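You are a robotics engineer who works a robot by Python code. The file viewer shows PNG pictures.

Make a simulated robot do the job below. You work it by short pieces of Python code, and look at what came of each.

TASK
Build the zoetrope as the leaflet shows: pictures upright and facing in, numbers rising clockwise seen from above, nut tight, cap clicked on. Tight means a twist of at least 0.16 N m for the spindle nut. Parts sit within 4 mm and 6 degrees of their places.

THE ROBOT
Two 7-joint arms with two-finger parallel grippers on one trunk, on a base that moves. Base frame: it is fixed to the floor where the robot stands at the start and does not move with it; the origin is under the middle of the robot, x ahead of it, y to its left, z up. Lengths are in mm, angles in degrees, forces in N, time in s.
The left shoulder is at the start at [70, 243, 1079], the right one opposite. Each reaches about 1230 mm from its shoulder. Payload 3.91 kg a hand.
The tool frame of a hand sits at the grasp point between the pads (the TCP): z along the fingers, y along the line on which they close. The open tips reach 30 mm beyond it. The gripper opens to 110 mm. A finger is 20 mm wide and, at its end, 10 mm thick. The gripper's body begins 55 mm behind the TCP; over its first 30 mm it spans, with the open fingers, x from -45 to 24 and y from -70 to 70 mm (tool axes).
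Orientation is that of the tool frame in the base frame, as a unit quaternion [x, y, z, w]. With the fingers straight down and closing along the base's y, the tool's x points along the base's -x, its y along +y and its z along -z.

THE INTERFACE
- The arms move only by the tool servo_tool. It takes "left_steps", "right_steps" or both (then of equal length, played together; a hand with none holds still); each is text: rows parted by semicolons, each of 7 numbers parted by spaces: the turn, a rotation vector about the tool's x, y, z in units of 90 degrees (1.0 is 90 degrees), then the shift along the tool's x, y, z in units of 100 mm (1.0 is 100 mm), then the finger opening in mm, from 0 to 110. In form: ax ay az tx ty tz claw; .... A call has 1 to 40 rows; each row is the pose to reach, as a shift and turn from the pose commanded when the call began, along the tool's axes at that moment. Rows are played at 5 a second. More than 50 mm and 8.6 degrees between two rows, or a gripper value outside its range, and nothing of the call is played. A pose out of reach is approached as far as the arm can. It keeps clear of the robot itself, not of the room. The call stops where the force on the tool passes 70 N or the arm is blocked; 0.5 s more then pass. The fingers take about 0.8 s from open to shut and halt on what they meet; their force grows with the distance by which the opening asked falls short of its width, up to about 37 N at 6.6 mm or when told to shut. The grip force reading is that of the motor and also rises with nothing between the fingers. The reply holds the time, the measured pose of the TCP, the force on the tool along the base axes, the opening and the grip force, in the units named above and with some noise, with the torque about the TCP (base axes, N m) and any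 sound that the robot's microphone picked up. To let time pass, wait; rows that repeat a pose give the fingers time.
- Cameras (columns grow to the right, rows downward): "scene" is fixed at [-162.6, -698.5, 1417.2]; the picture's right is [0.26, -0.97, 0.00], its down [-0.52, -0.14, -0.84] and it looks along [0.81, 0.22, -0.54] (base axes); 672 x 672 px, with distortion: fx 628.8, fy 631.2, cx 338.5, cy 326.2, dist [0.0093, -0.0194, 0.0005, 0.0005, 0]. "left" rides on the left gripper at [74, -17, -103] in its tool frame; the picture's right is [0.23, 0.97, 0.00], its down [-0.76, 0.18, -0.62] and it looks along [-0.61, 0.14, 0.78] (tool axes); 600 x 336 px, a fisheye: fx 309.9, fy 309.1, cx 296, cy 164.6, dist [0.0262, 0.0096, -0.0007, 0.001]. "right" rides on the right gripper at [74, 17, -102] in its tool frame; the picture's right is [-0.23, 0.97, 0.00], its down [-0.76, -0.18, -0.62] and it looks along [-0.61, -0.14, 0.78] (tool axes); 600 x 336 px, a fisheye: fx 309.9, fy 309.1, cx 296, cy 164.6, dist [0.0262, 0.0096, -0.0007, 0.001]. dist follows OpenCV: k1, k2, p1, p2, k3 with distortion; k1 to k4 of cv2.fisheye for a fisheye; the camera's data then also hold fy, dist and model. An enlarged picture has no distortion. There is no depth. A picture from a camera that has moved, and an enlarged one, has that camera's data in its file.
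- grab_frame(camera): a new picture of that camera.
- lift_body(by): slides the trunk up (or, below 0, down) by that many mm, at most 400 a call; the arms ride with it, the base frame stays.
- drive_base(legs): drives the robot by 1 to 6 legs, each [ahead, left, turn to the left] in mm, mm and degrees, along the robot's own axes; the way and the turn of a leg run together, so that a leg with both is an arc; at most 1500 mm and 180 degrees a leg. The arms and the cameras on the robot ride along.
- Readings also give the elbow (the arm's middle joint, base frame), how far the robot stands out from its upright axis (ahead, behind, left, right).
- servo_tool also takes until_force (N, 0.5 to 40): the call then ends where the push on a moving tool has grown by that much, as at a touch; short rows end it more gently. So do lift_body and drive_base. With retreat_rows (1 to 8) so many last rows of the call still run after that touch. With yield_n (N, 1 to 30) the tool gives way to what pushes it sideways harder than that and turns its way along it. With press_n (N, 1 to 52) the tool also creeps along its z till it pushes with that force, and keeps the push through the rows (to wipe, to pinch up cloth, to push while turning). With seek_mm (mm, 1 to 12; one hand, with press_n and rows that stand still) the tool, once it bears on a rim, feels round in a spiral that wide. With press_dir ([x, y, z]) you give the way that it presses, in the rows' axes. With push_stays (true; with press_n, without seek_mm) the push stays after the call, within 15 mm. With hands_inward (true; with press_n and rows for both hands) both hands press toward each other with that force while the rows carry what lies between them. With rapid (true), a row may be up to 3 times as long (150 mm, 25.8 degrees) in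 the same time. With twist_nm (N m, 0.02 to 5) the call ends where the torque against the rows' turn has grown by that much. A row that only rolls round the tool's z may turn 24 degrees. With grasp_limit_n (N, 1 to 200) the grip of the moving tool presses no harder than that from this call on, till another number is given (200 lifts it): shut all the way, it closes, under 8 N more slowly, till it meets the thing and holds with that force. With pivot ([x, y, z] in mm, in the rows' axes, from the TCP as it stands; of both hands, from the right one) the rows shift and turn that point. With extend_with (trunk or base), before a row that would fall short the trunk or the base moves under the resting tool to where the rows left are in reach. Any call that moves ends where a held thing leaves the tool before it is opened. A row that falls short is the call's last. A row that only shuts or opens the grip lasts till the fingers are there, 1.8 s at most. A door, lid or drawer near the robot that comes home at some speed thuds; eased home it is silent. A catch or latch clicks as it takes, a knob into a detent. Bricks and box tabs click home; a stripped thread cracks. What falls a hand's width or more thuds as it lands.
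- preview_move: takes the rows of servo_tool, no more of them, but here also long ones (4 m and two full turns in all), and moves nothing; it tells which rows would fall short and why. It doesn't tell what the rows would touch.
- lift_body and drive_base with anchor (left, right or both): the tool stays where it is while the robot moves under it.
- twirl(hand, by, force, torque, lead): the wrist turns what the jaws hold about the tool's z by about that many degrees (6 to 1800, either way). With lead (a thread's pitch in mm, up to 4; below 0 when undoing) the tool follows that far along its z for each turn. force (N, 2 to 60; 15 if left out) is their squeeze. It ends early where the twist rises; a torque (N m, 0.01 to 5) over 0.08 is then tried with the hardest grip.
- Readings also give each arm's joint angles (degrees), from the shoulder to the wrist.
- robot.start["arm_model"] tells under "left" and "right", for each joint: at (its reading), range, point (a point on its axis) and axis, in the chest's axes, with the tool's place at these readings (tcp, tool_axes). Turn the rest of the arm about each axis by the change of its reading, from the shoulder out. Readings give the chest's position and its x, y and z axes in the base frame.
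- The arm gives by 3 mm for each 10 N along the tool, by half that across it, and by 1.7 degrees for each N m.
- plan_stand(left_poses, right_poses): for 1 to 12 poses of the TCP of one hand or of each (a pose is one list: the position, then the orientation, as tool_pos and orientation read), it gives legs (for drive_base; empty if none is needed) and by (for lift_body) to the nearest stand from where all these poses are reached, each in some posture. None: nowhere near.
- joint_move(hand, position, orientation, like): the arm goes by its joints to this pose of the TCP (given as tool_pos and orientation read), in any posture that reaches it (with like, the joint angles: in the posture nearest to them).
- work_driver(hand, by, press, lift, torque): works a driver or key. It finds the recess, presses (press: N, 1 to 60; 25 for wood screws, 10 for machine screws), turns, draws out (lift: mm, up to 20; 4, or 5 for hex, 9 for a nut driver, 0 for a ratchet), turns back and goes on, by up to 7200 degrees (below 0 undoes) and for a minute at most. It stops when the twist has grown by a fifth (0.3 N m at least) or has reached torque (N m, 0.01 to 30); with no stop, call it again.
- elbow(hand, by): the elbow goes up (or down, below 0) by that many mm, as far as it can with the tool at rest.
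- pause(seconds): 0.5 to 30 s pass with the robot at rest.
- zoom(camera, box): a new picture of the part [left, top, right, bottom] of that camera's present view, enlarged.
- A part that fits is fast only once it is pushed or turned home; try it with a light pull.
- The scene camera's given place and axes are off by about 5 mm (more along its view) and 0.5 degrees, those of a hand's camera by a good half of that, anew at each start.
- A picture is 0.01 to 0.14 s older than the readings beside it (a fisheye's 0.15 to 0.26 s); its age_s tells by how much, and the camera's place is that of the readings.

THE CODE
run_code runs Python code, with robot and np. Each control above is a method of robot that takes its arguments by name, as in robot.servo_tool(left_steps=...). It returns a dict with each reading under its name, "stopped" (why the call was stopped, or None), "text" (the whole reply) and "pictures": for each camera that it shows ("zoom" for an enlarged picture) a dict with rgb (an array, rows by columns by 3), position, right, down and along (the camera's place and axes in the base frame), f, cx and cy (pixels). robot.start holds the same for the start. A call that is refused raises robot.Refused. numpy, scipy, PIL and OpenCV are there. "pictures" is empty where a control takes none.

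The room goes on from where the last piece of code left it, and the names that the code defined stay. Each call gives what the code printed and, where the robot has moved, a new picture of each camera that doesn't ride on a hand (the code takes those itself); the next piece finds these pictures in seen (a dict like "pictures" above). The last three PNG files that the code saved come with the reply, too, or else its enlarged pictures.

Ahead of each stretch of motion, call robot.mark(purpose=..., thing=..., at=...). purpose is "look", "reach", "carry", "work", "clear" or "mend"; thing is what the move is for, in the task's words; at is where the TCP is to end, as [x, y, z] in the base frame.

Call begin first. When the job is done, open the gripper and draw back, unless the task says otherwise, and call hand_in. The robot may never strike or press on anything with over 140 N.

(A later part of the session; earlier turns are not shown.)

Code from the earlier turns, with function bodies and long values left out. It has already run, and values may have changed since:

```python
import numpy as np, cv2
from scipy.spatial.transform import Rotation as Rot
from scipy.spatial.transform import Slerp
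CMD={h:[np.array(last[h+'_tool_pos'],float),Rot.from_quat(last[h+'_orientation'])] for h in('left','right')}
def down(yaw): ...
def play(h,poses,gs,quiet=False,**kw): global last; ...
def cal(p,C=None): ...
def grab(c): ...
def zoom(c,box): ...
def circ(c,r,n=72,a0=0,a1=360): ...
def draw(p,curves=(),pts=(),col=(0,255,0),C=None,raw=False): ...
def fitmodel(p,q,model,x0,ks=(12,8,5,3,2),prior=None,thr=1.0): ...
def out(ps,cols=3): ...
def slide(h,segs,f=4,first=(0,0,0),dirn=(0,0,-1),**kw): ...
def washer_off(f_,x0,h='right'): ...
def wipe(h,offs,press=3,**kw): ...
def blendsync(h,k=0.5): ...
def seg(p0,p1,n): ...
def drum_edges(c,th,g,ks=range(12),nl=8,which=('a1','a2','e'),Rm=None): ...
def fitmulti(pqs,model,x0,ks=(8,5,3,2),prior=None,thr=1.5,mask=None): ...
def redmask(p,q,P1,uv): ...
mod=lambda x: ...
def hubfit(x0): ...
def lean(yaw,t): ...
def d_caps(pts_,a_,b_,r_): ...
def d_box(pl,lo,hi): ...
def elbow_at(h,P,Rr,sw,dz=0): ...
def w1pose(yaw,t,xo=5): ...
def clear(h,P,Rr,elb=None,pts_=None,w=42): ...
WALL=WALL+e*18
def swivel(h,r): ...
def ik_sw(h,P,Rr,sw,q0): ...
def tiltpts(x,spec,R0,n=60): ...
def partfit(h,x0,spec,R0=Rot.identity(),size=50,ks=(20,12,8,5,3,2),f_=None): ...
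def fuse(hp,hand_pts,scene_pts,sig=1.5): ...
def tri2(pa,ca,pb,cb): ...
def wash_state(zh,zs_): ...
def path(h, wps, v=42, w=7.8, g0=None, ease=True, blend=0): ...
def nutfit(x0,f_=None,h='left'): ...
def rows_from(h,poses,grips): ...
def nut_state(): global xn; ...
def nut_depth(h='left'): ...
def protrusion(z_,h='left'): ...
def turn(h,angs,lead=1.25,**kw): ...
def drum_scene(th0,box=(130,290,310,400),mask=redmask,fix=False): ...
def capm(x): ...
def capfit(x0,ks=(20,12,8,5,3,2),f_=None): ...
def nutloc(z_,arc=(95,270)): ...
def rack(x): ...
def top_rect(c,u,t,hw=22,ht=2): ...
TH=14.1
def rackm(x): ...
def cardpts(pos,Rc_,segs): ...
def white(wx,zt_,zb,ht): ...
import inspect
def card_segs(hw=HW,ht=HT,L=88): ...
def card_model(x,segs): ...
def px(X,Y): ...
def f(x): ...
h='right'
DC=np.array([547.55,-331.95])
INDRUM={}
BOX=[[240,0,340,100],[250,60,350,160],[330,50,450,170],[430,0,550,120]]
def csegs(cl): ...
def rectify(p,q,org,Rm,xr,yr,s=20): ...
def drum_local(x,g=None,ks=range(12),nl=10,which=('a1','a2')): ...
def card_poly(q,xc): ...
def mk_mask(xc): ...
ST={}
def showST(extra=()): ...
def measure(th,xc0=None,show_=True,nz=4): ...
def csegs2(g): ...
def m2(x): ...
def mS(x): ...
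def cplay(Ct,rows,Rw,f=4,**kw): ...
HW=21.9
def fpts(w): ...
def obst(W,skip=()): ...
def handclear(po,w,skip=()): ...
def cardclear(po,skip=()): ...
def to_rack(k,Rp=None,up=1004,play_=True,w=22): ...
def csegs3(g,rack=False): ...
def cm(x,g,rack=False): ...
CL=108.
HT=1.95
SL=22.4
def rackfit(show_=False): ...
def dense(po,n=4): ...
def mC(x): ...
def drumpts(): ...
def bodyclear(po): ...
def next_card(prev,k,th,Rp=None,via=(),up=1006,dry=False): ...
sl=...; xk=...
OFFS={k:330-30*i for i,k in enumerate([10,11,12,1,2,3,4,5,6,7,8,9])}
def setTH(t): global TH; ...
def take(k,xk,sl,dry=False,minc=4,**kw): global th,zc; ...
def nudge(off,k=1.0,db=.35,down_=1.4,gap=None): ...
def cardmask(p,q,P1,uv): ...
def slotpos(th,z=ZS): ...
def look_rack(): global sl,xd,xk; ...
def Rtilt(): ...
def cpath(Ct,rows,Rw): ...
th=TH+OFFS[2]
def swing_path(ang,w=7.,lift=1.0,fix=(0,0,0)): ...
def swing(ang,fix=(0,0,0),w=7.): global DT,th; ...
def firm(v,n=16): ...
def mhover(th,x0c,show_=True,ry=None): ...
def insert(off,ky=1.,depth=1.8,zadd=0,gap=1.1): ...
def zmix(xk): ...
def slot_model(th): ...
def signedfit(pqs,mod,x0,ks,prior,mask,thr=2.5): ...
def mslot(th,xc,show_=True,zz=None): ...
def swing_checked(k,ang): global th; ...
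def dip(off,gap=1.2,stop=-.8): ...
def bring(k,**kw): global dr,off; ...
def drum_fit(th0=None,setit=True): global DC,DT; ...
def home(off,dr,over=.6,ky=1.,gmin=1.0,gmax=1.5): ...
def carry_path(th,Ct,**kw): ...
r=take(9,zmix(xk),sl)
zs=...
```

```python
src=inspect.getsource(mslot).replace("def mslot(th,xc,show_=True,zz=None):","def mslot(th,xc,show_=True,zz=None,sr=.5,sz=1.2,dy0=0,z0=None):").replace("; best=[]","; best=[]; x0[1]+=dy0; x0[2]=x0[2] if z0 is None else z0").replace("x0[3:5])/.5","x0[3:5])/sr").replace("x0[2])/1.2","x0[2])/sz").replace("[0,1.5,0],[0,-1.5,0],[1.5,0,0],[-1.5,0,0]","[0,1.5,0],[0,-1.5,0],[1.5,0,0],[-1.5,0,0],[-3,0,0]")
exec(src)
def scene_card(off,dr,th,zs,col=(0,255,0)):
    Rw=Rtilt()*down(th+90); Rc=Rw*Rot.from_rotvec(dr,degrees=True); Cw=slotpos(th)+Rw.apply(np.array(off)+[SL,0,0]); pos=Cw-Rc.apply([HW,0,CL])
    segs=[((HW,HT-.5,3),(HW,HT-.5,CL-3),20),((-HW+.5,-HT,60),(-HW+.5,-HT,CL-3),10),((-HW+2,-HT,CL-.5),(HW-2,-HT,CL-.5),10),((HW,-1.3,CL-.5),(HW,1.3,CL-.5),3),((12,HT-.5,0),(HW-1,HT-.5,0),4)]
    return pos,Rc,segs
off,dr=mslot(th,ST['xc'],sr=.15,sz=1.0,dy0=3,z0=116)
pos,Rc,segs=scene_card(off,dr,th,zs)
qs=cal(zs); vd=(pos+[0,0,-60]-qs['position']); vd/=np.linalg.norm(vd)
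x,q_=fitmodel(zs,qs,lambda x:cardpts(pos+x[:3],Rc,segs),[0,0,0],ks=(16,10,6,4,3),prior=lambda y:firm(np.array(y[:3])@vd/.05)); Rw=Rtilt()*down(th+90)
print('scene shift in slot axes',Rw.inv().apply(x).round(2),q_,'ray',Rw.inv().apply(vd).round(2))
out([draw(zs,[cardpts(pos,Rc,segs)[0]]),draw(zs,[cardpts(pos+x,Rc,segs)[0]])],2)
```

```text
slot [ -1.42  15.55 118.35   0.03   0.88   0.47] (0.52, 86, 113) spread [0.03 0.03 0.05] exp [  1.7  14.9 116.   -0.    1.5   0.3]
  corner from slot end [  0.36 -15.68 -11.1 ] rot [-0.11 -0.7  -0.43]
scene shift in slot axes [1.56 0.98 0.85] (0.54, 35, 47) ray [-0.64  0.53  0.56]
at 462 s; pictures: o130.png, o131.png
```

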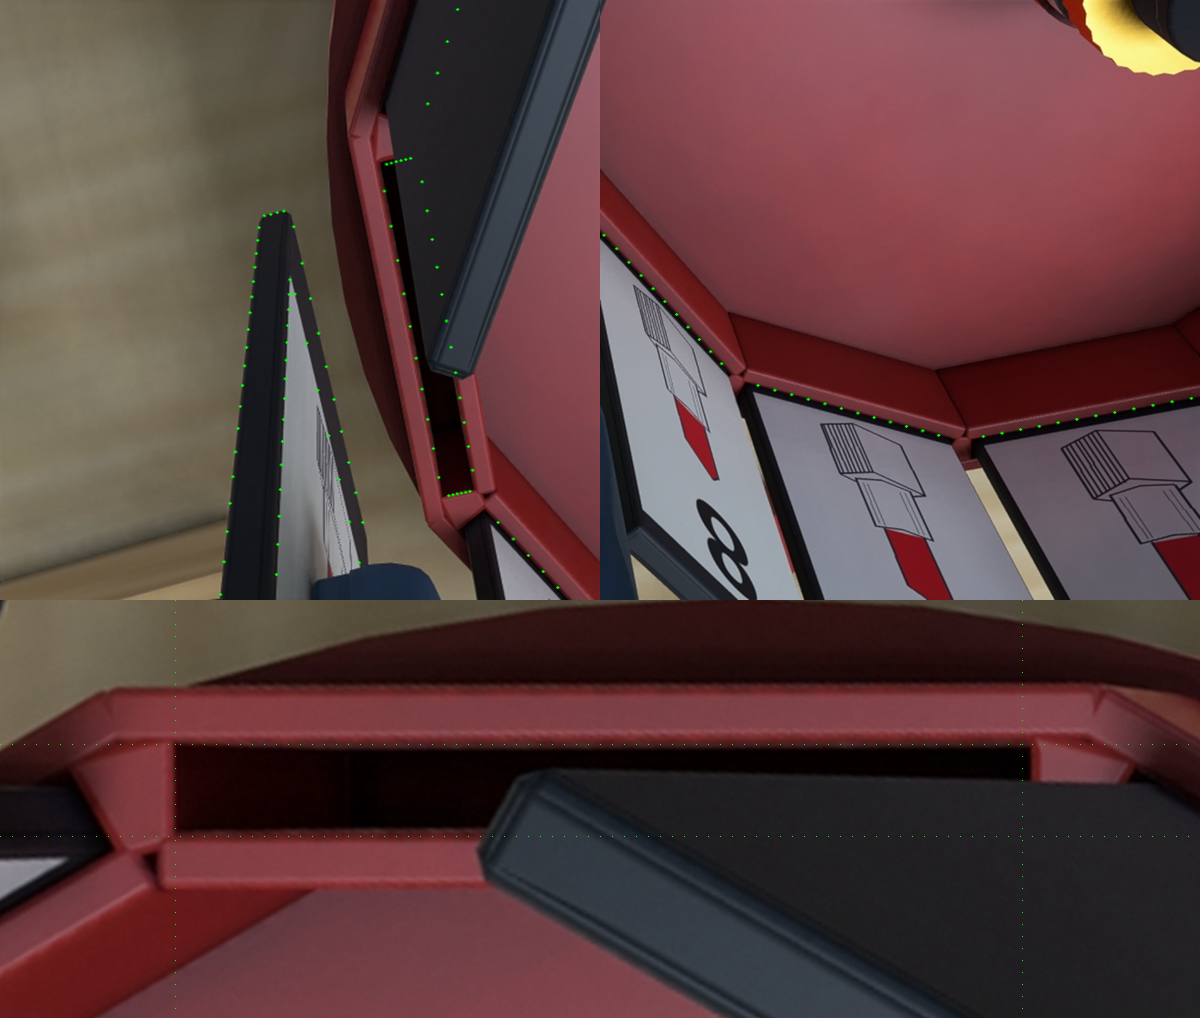

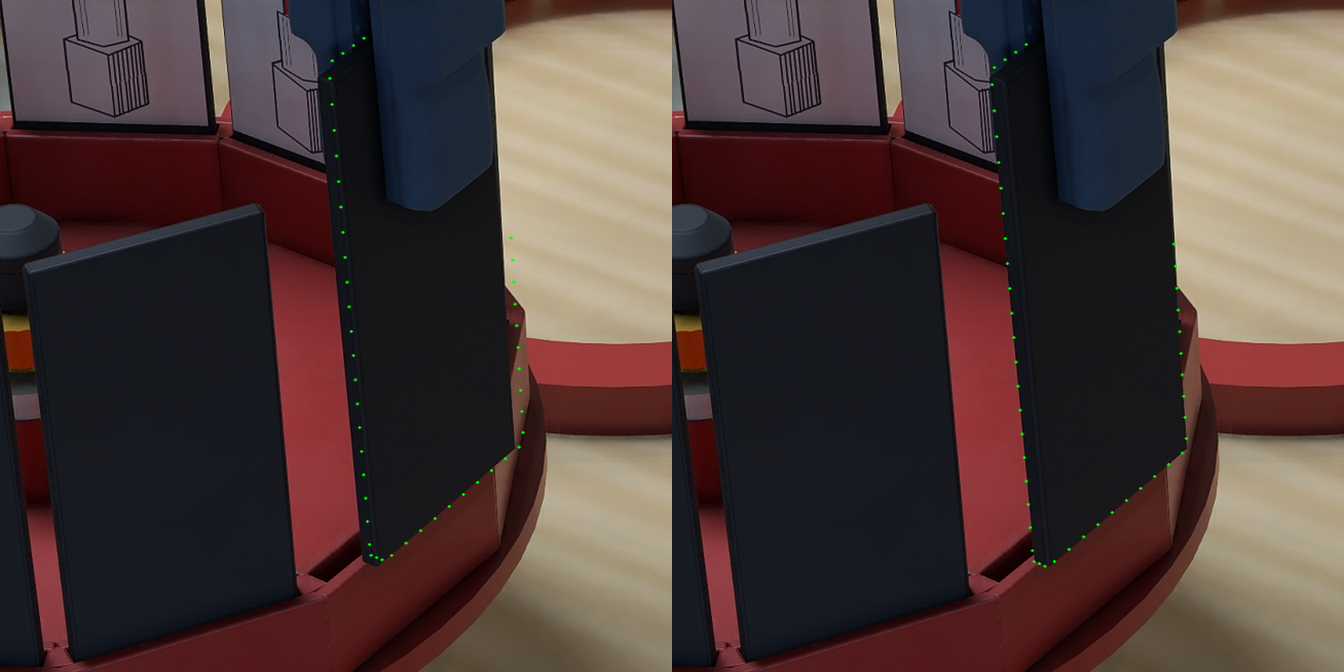

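```python
print([z_.get('age_s') for z_ in ST['zz']])
last=robot.pause(seconds=0.5)
off,dr=mslot(th,ST['xc'],sr=.3,sz=1.2)
print([z_.get('age_s') for z_ in ST['zz']])
```

```text
[0.225, 0.225, 0.225, 0.225]
slot [ -1.21  12.59 117.83  -0.09   0.41   0.19] (0.49, 95, 109) spread [0.03 0.01 0.06] exp [  1.7  11.9 115.4   0.    1.5   0.3]
  corner from slot end [  0.14 -12.59 -10.79] rot [-0.   -0.23 -0.15]
[0.234, 0.234, 0.234, 0.234]
at 463 s; pictures: scene, o132.png
```

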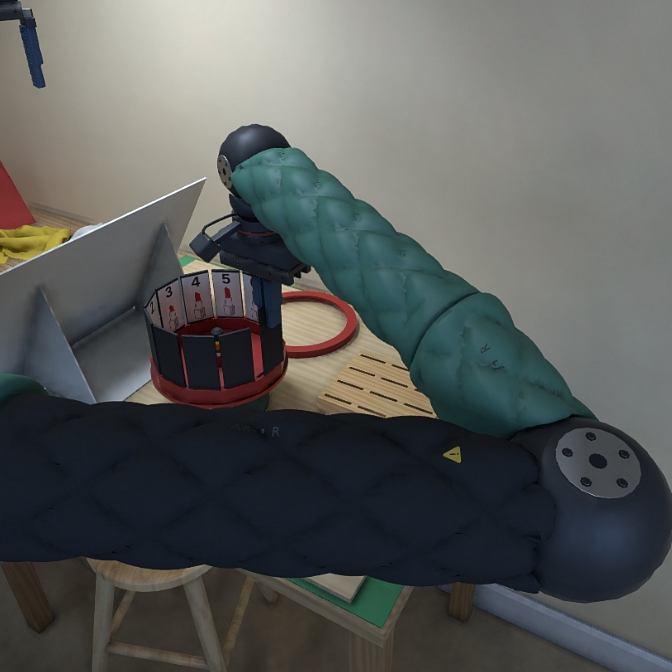

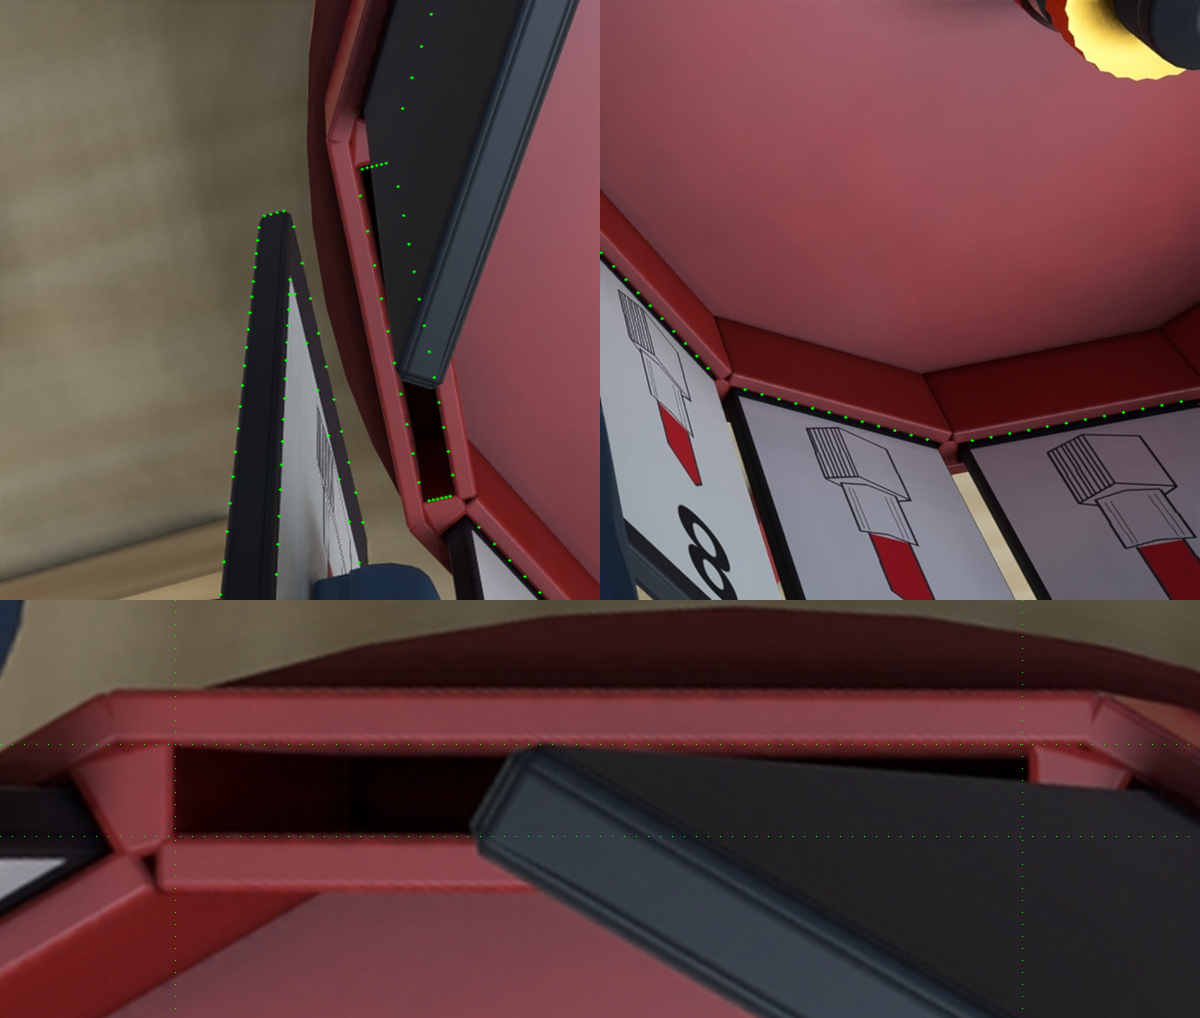

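```python
def cross(off,dr,box=(215,300,305,390),show_=True):
    zs=zoom('scene',box); pos,Rc,segs=scene_card(off,dr,th,zs)
    qs=cal(zs); vd=(pos+[0,0,-60]-qs['position']); vd/=np.linalg.norm(vd)
    x,q_=fitmodel(zs,qs,lambda x:cardpts(pos+x[:3],Rc,segs),[0,0,0],ks=(10,6,4,3),prior=lambda y:firm(np.array(y[:3])@vd/.05)); Rw=Rtilt()*down(th+90)
    s_=Rw.inv().apply(x); v=Rw.inv().apply(vd); s2=s_-v*s_[1]/v[1]
    print('scene shift',s_.round(2),q_,'with y kept',s2.round(2),'->',(off+s2).round(2))
    return off+s2,draw(zs,[cardpts(pos+x,Rc,segs)[0]])
off,dr=mslot(th,ST['xc'],sr=.03,sz=1.2,show_=False)
o2,im=cross(off,dr)
out([draw(q_,[ST['M']],raw=True) for q_ in ST['qq']]+[im],3)
```

```text
slot [ -0.15  12.7  114.9    0.02   1.53   0.4 ] (0.4, 117, 118) spread [1.35 0.23 3.09] exp [  1.7  11.9 115.4   0.    1.5   0.3]
  corner from slot end [ -0.84 -12.79  -7.42] rot [-0.11 -1.35 -0.36]
scene shift [-0.2   0.18 -0.4 ] (0.48, 40, 47) with y kept [ 0.02  0.   -0.59] -> [ -0.82 -12.79  -8.01]
at 463 s; pictures: o133.png
```

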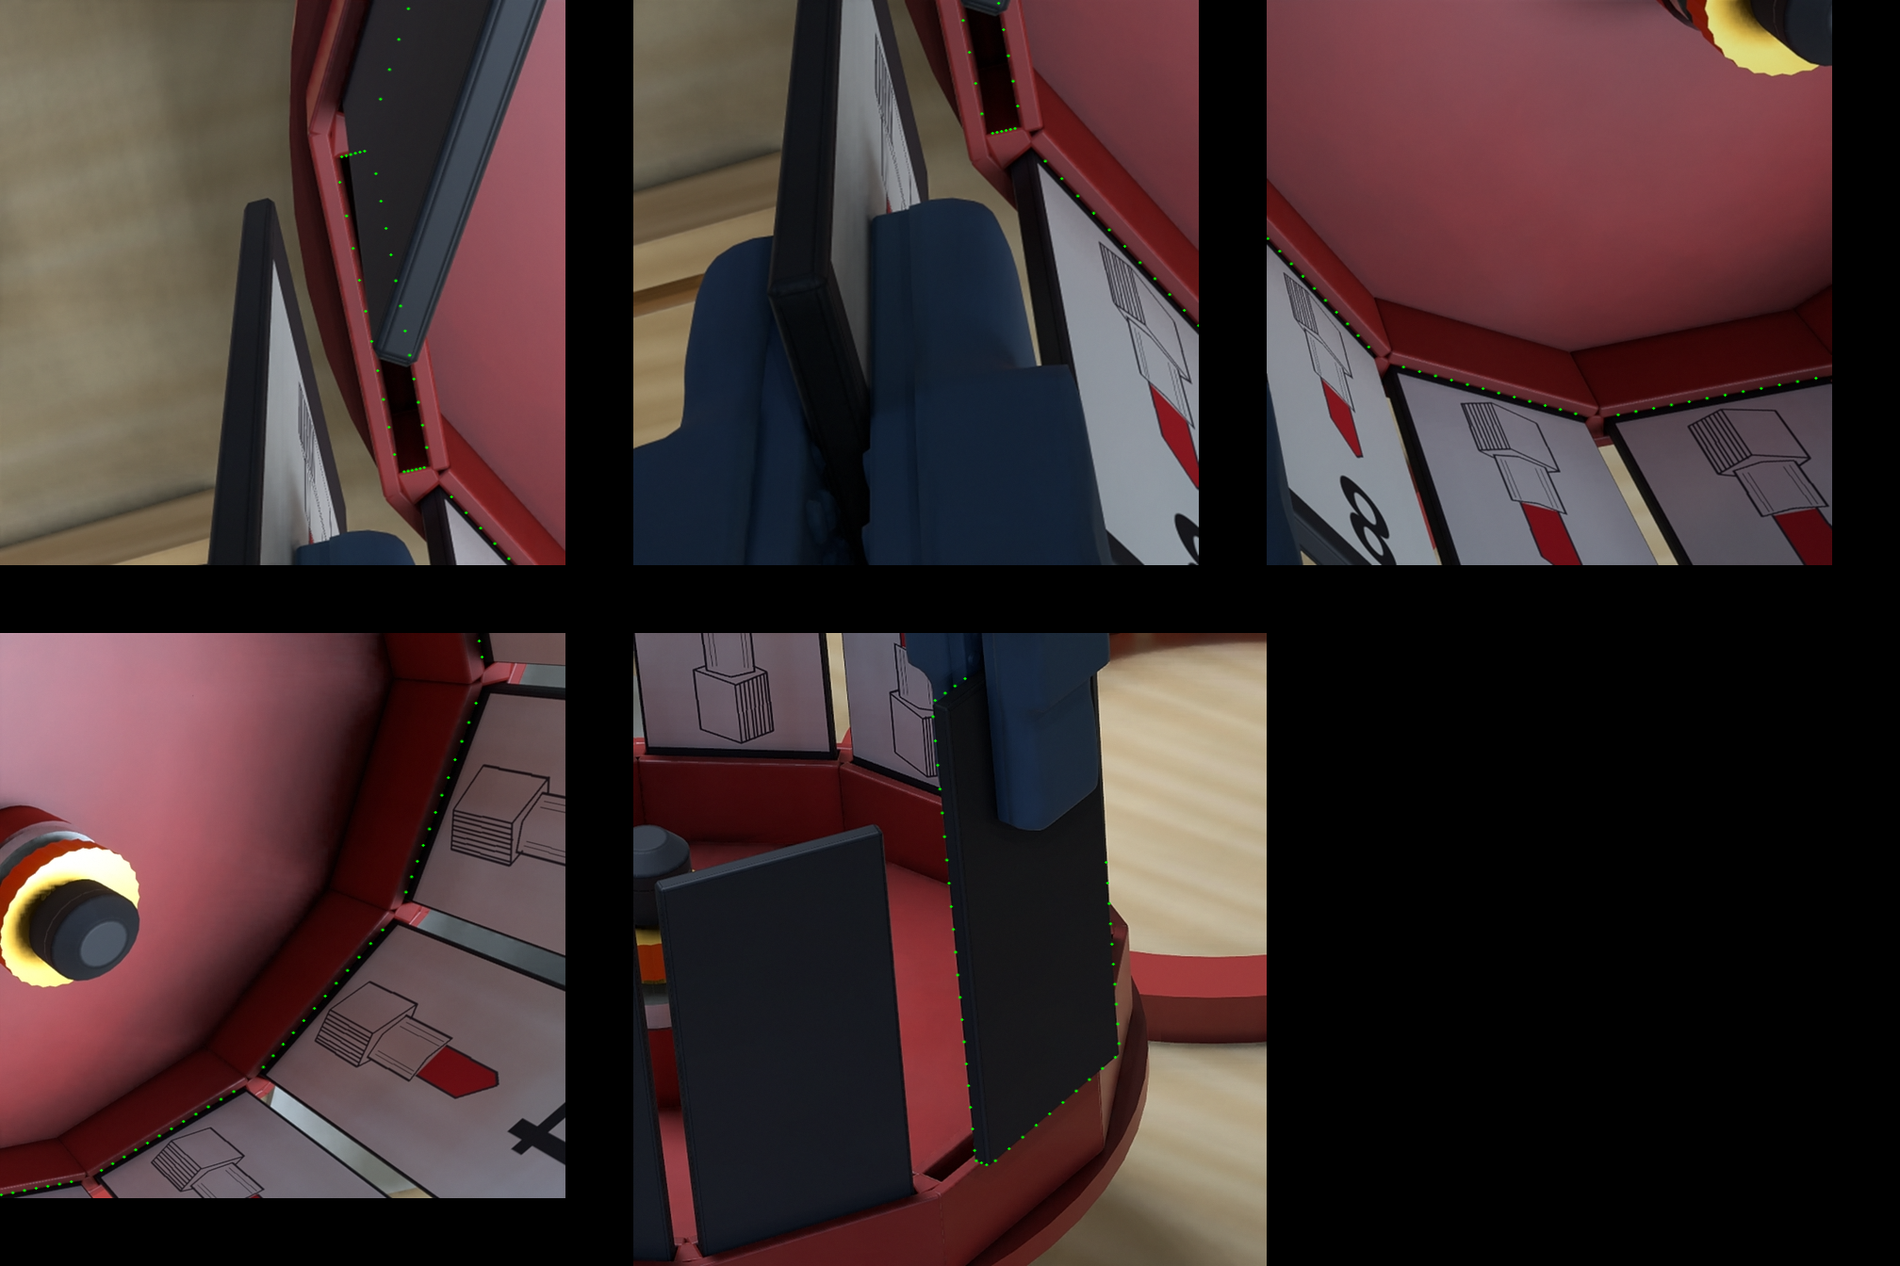

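```python
ST['Rw']=Rtilt()*down(th+90)
rows=[(-.2*f_,12.8*f_,5.5*g_,.3*f_,.36*f_) for f_,g_ in((.15,.05),(.45,.2),(.75,.45),(.93,.7),(1,.9),(1,1),(1,1))]
r=cplay(ST['Ct'],rows,ST['Rw'],f=3)
off,dr=mslot(th,ST['xc'],sr=.05,sz=1.2)
o2,im=cross(off,dr); out([im],1)
```

```text
went 5.6 of 5.4 right t 464.3 pos [ 516.1  -417.29  978.85] err [-0.16  0.39 -1.2 ] roterr [0.28 0.2  0.19] F [-0.2, -0.3, -1.0]  T [0.0, 0.01, -0.01] w 3.2 gf 37.1 stop  
slot [ -0.21  -1.48 110.87   0.22   1.72  -0.2 ] (0.24, 76, 76) spread [2.41 0.48 3.65] exp [ -0.2  -1.4 108.7   0.2   1.7  -0.2]
  corner from slot end [-0.79  1.6  -3.33] rot [-0.31 -1.53  0.24]
scene shift [0.56 0.24 0.41] (0.6, 36, 47) with y kept [0.84 0.   0.16] -> [ 0.04  1.6  -3.17]
at 464 s; pictures: scene, o134.png, o135.png
```

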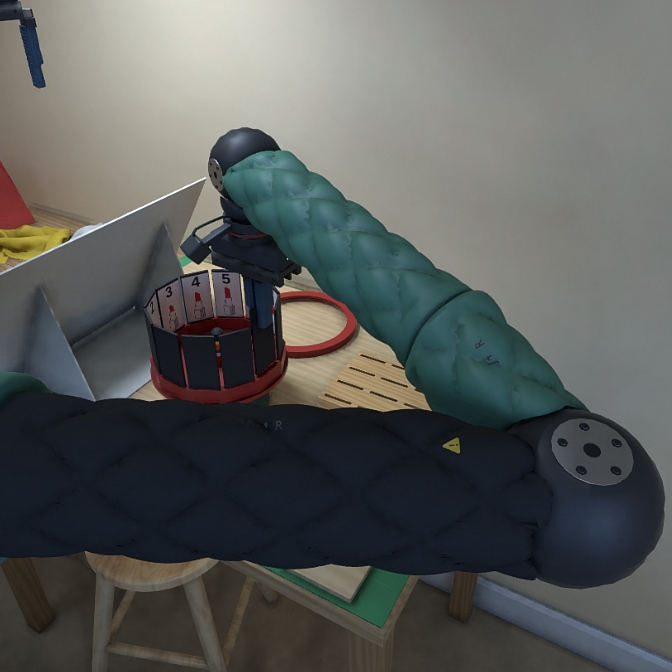

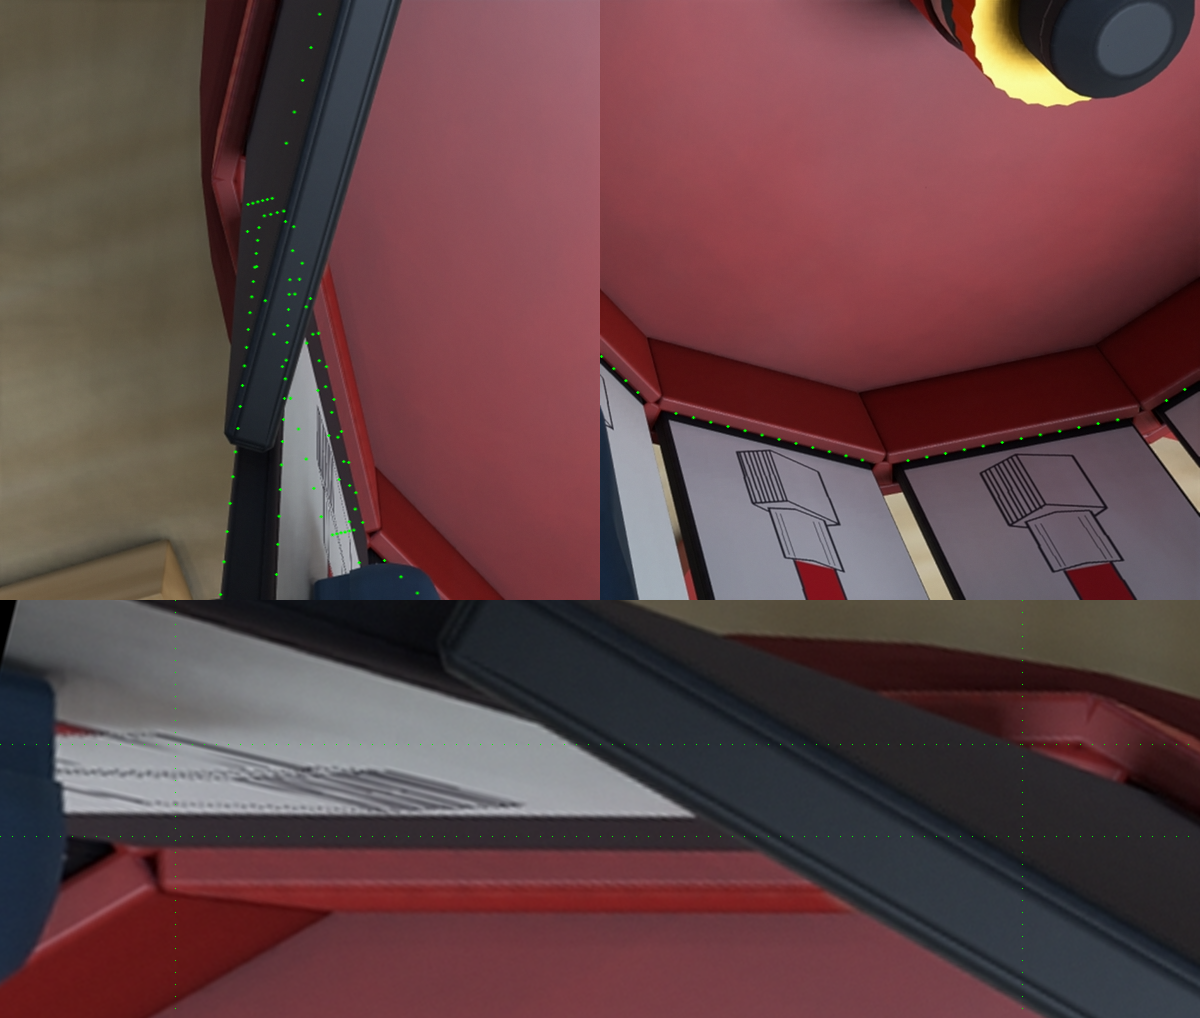

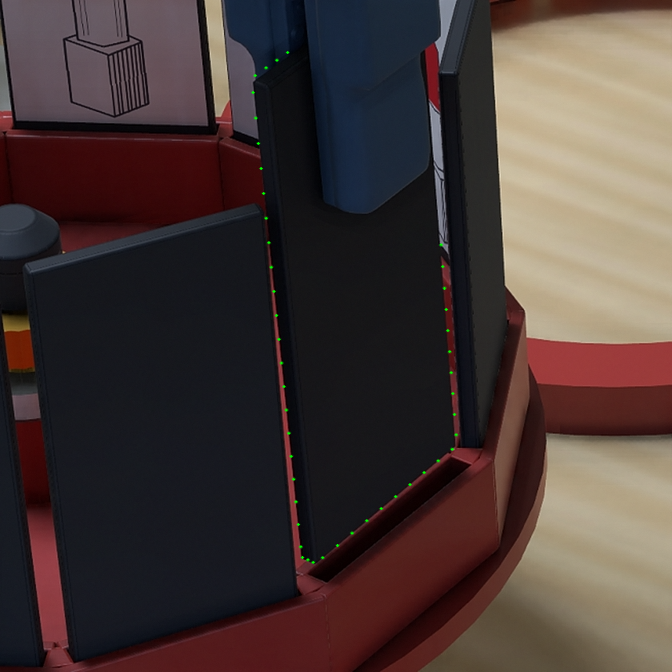

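```python
ST['Rw']=Rtilt()*down(th+90)
rows=[(-.3*f_,-1.4*f_,2.2*g_,0,-.2*f_) for f_,g_ in((.6,.35),(1,.8),(1,1),(1,1))]
r=cplay(ST['Ct'],rows,ST['Rw'],f=3)
off,dr=mslot(th,ST['xc'],sr=.05,sz=1.2)
o2,im=cross(off,dr); zb=zoom('scene',[245,350,290,395]); out([im,zb],2)
```

```text
went 1.4 of 2.2 right t 465.3 pos [ 517.54 -418.86  977.87] err [1.4  0.16 0.02] roterr [ 0.3   0.17 -0.02] F [0.5, 0.3, 0.1]  T [0.01, 0.02, 0.01] w 3.2 gf 37.2 stop  
slot [ -0.69  -0.8  108.65   0.24   1.75  -0.19] (0.26, 75, 75) spread [2.4  0.41 3.51] exp [  1.7  -0.4 107.7   0.2   1.7  -0.2]
  corner from slot end [-0.37  0.93 -1.09] rot [-0.33 -1.56  0.24]
scene shift [-0.28 -0.45  0.12] (0.53, 43, 47) with y kept [-0.8   0.    0.58] -> [-1.17  0.93 -0.51]
at 465 s; pictures: scene, o136.png, o137.png
```

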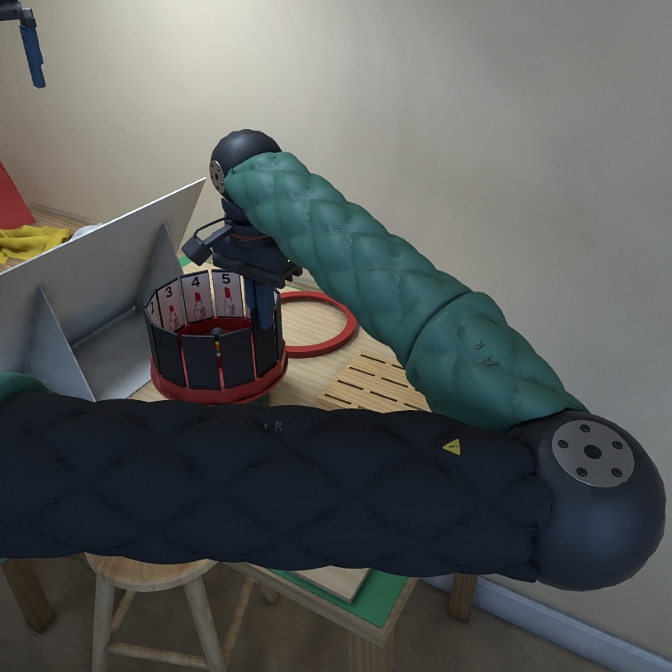

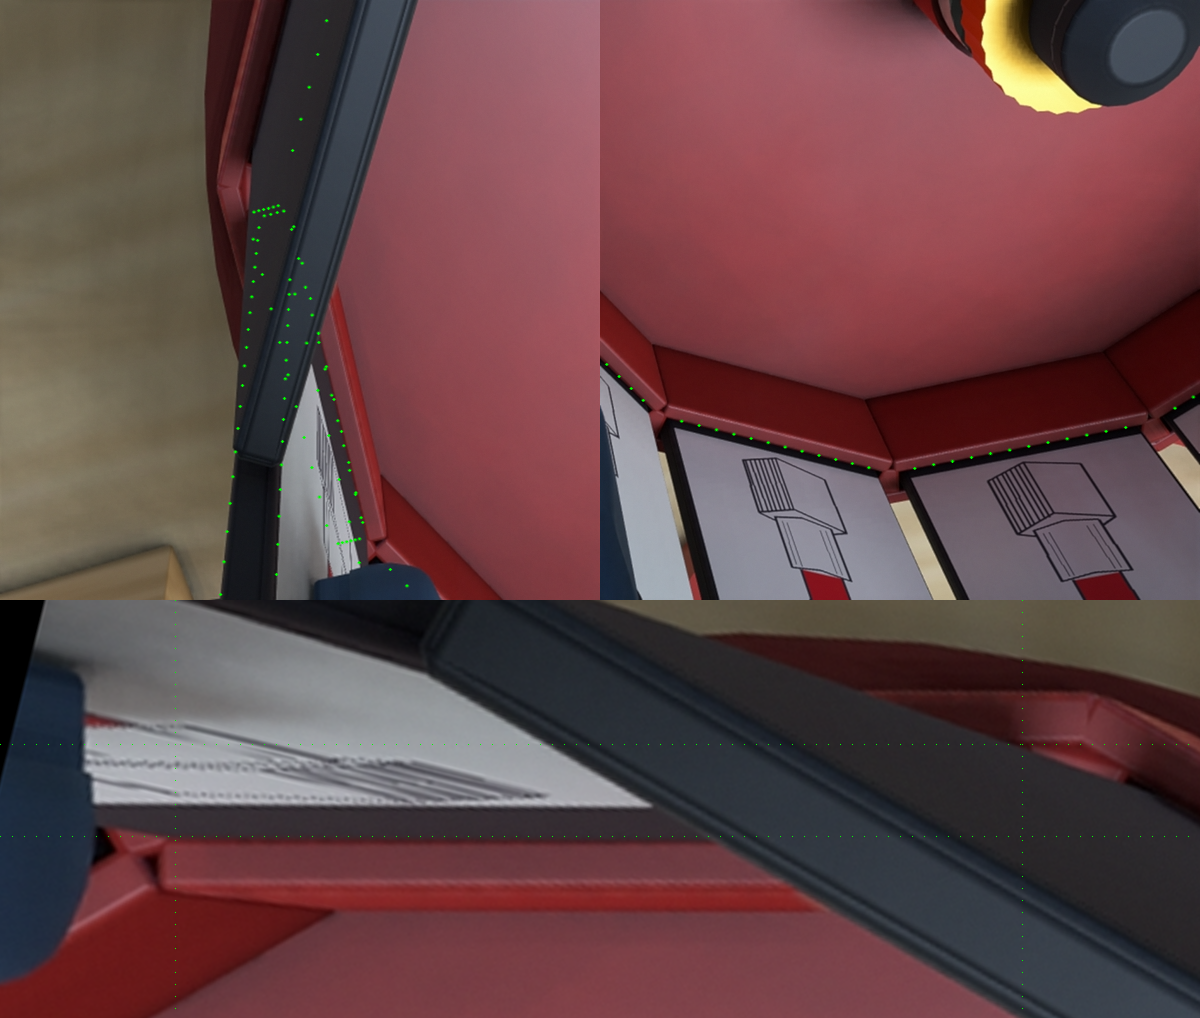

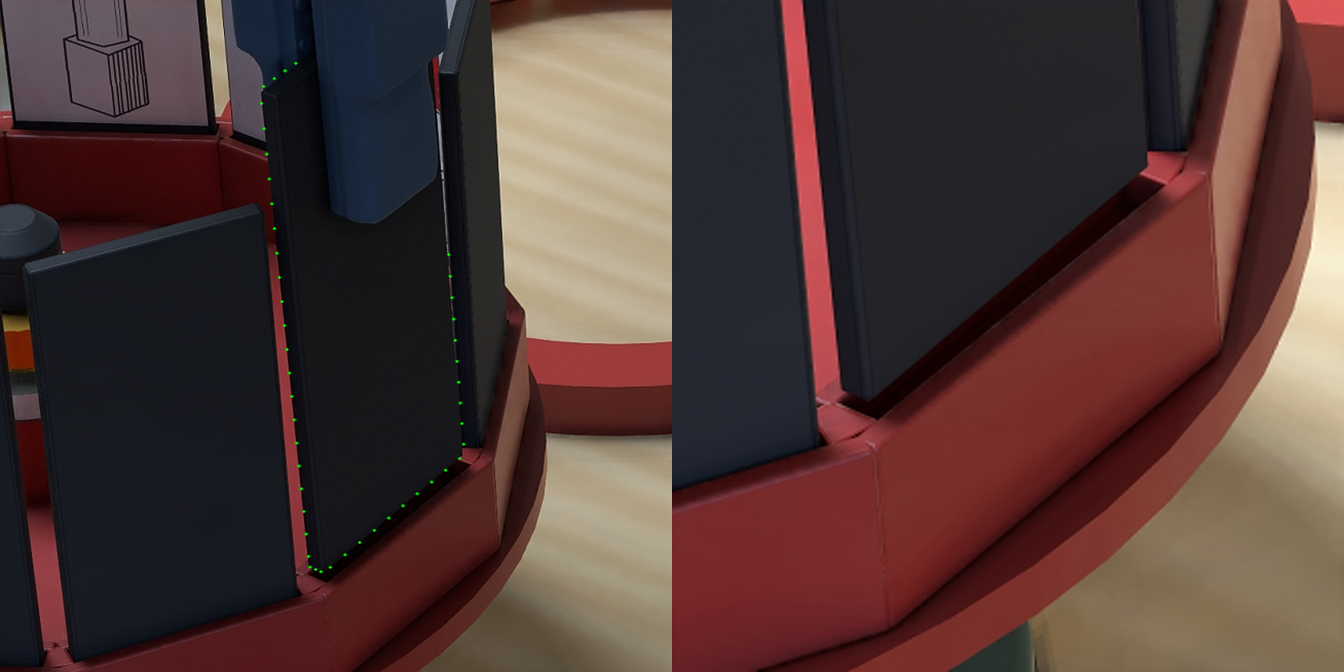

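```python
ST['Rw']=Rtilt()*down(th+90); d0=-.9; dy=-.85; t=-1.55
rows=[(-.1,dy,0,0),(-.1,dy,.8,0),(.1,dy,1.6,0),(.4,dy,2.4,0),(.5,dy,3.4,0),(.5,dy,4.6,0)]
rows+=[(.4,dy,dd-d0,t*k) for dd,k in((6,.25),(9,.55),(12.5,.85),(16,1),(18.2,1))]+[(.3,dy,dd-d0,t) for dd in np.arange(19.6,29,1.3)]
r=cplay(ST['Ct'],rows,ST['Rw'],f=4); print('depth',d0+r['went'])
z1=zoom(h,BOX[0]); zs=zoom('scene',[215,300,305,390]); out([z1,zs],2)
```

```text
went 27.0 of 30.1 right t 469.3 pos [ 517.57 -420.04  952.89] err [-0.78  0.61  2.03] roterr [0.18 0.01 0.05] F [0.5, 0.0, -0.1]  T [0.06, -0.02, 0.03] w 3.2 gf 37.3 stop stopped in row 17 (right hand): the forc 
depth 26.1
at 469 s; pictures: scene, o138.png
```

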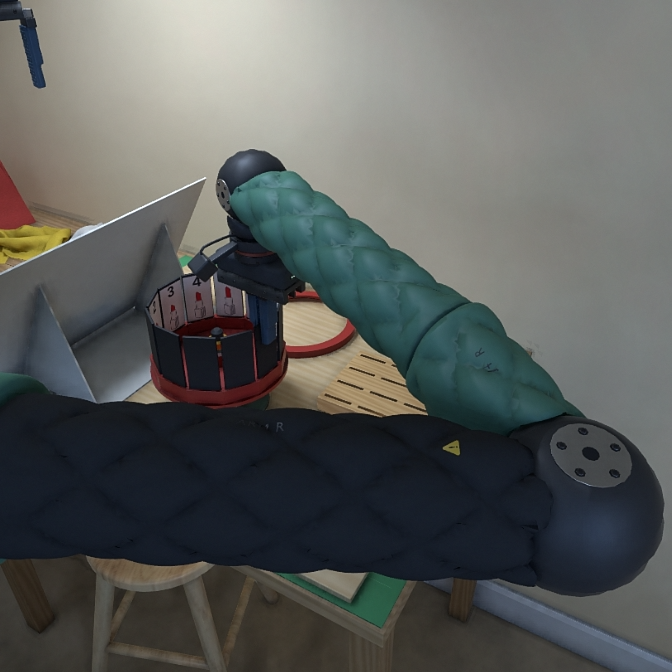

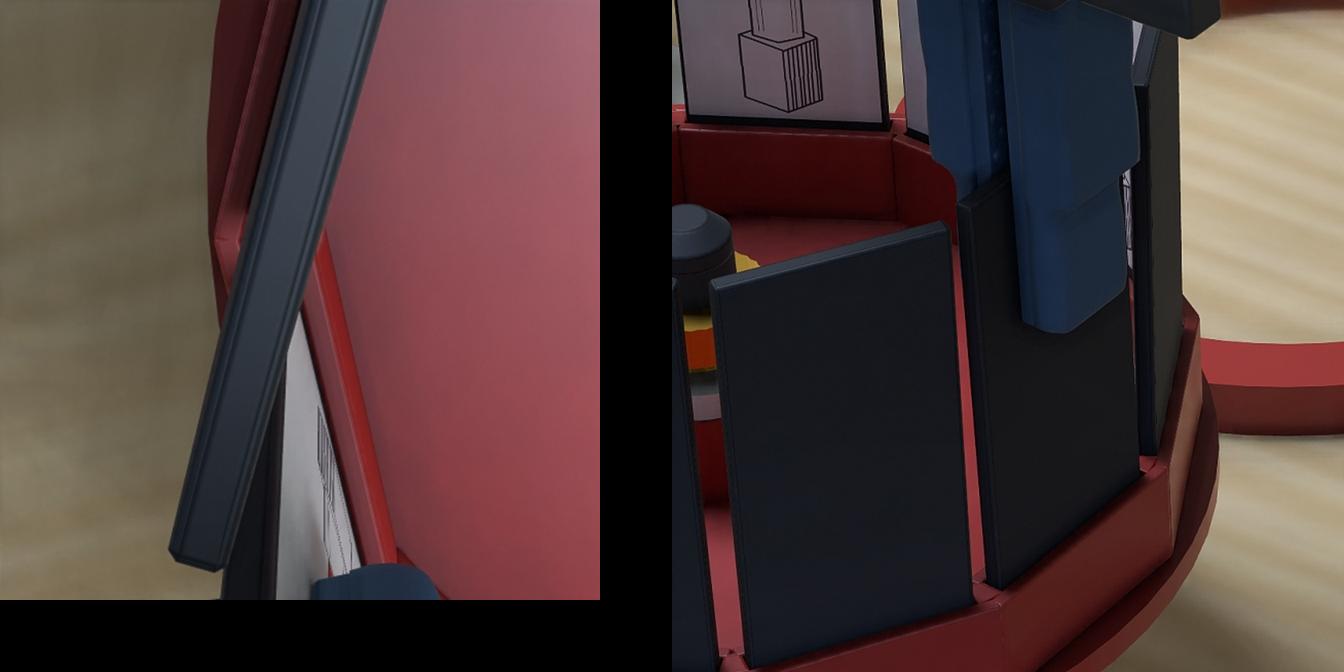

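```python
INDRUM[9]=TH+OFFS[9]
RC=np.array([786.7,-380.4,785.8]); RO,RI=105.4,87.9; RM=(RO+RI)/2-.3
def drumpts():
    o=[np.zeros((0,3))]
    for k,t_ in INDRUM.items(): o.append(slotpos(t_,848+CL)+down(t_+90).apply([(x,-2,z) for x in np.linspace(-HW,HW,7) for z in(0,20,40,60,80,100)]))
    return np.vstack(o)
for phi in(255,270,285):
    Pg=RC+RM*np.array([np.cos(np.radians(phi)),np.sin(np.radians(phi)),0])+[0,0,-9.5+30]; Rg=down(phi+90)
    print(phi,Pg.round(1),'drum',clear(h,Pg,Rg,None,pts_=drumpts(),w=34),'wall',clear(h,Pg,Rg,None,pts_=WALL,w=34))
phi=264.; Rg=down(phi+90); Pg=RC+RM*np.array([np.cos(np.radians(phi)),np.sin(np.radians(phi)),0])+[0,0,-9.5+30]
P0,R0=CMD[h]; w=32
wps=[(np.r_[P0[:2],1012],R0,22,22),(np.array([640,-478,1005]),Slerp([0,1],Rot.concatenate([R0,Rg]))(.5),w,45),(Pg+[0,0,62],Rg,w,45),(Pg+[0,0,14],Rg,w,24),(Pg,Rg,w,8)]
po,gs=path(h,wps,blend=.8); print(len(po),[min(handclear(d,22)) for d in dense(po)],bodyclear(po)); print(np.array([p[0] for p in po]).round().tolist(),gs)
print(robot.preview_move(right_steps=rows_from(h,po,gs))['text'][:300])
zr=zoom('scene',[240,270,370,400]); out([zr],1)
```

```text
255 [ 761.8 -473.5  806.3] drum {'fing': 143, 'body': 126, 'cam': 50, 'wrist': 114} wall {'fing': 150, 'body': 115, 'cam': 190, 'wrist': 113}
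270 [ 786.7 -476.8  806.3] drum {'fing': 159, 'body': 134, 'cam': 73, 'wrist': 136} wall {'fing': 117, 'body': 75, 'cam': 162, 'wrist': 89}
285 [ 811.6 -473.5  806.3] drum {'fing': 175, 'body': 143, 'cam': 102, 'wrist': 157} wall {'fing': 87, 'body': 39, 'cam': 133, 'wrist': 65}
16 [6, 6, 6, 15, 23, 23, 36, 62, 79, 101, 125, 145, 153, 153, 154, 155] [56, 75, 96, 108, 108, 106, 95, 80, 68, 50, 54, 63, 63, 63, 63, 63]
[[518.0, -421.0, 958.0], [518.0, -421.0, 976.0], [519.0, -421.0, 997.0], [535.0, -428.0, 1009.0], [569.0, -445.0, 1009.0], [608.0, -463.0, 1007.0], [644.0, -475.0, 995.0], [676.0, -478.0, 969.0], [707.0, -477.0, 938.0], [737.0, -477.0, 908.0], [764.0, -476.0, 878.0], [776.0, -476.0, 852.0], [777.0, -476.0, 830.0], [777.0, -476.0, 816.0], [777.0, -476.0, 809.0], [777.0, -476.0, 806.0]] [22.0, 22.0, 22.0, 32.0, 32.0, 32.0, 32.0, 32.0, 32.0, 32.0, 32.0, 32.0, 32.0, 32.0, 32.0, 32.0]
every row is in reach
at 469 s; pictures: scene, o139.png
```

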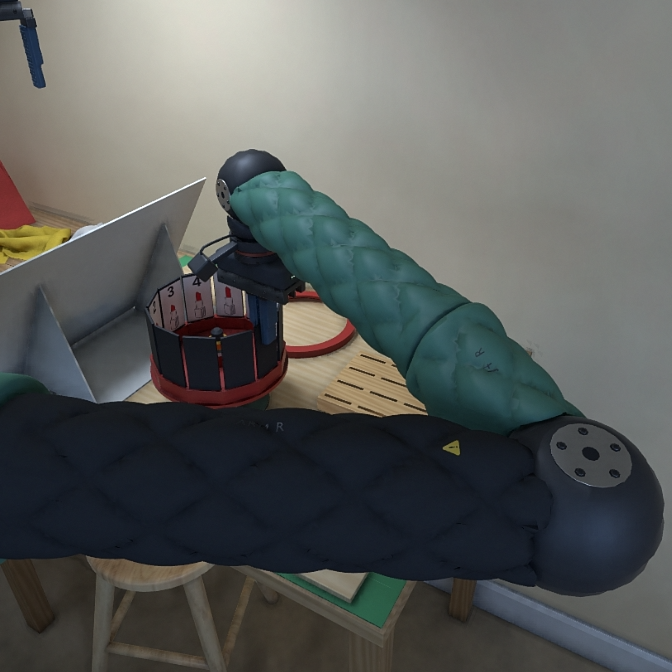

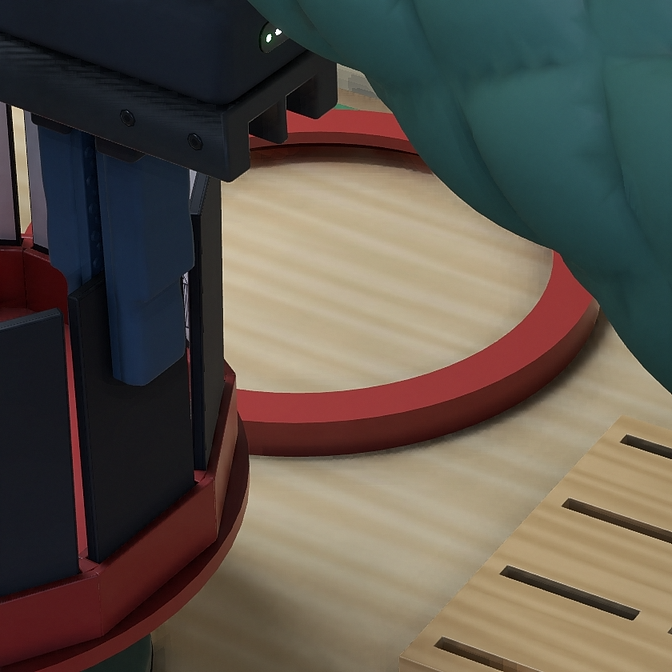

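```python
robot.mark(purpose='clear',thing='card 9',at=np.r_[P0[:2],1012].tolist())
play(h,[(P0,R0)],[22],quiet=True)
robot.mark(purpose='reach',thing='ring',at=Pg.tolist())
r=play(h,po+[po[-1]],gs+[gs[-1]]); print(r['right_joint angles'],r['right_elbow'])
f1=grab(h); za=zoom(h,[220,20,380,180]); zs=zoom('scene',[130,250,310,430]); zr=zoom('scene',[300,290,390,380])
cs=[circ(RC,RO,180),circ(RC,RI,180)]
out([draw(f1,cs),draw(za,cs),zs,draw(zr,cs)],2)
```

```text
right t 473.6 pos [ 776.45 -475.92  808.26] err [-0.17  0.3   1.96] roterr [0.33 0.12 0.07] F [1.0, -0.6, -0.5]  T [0.0, 0.0, -0.01] w 32.0 gf 0.0 stop None 
[68.8, 63.5, -71.2, 97.5, 80.8, -90.5, 38.4] [330.6, -708.3, 1003.9]
at 474 s; pictures: scene, o140.png
```

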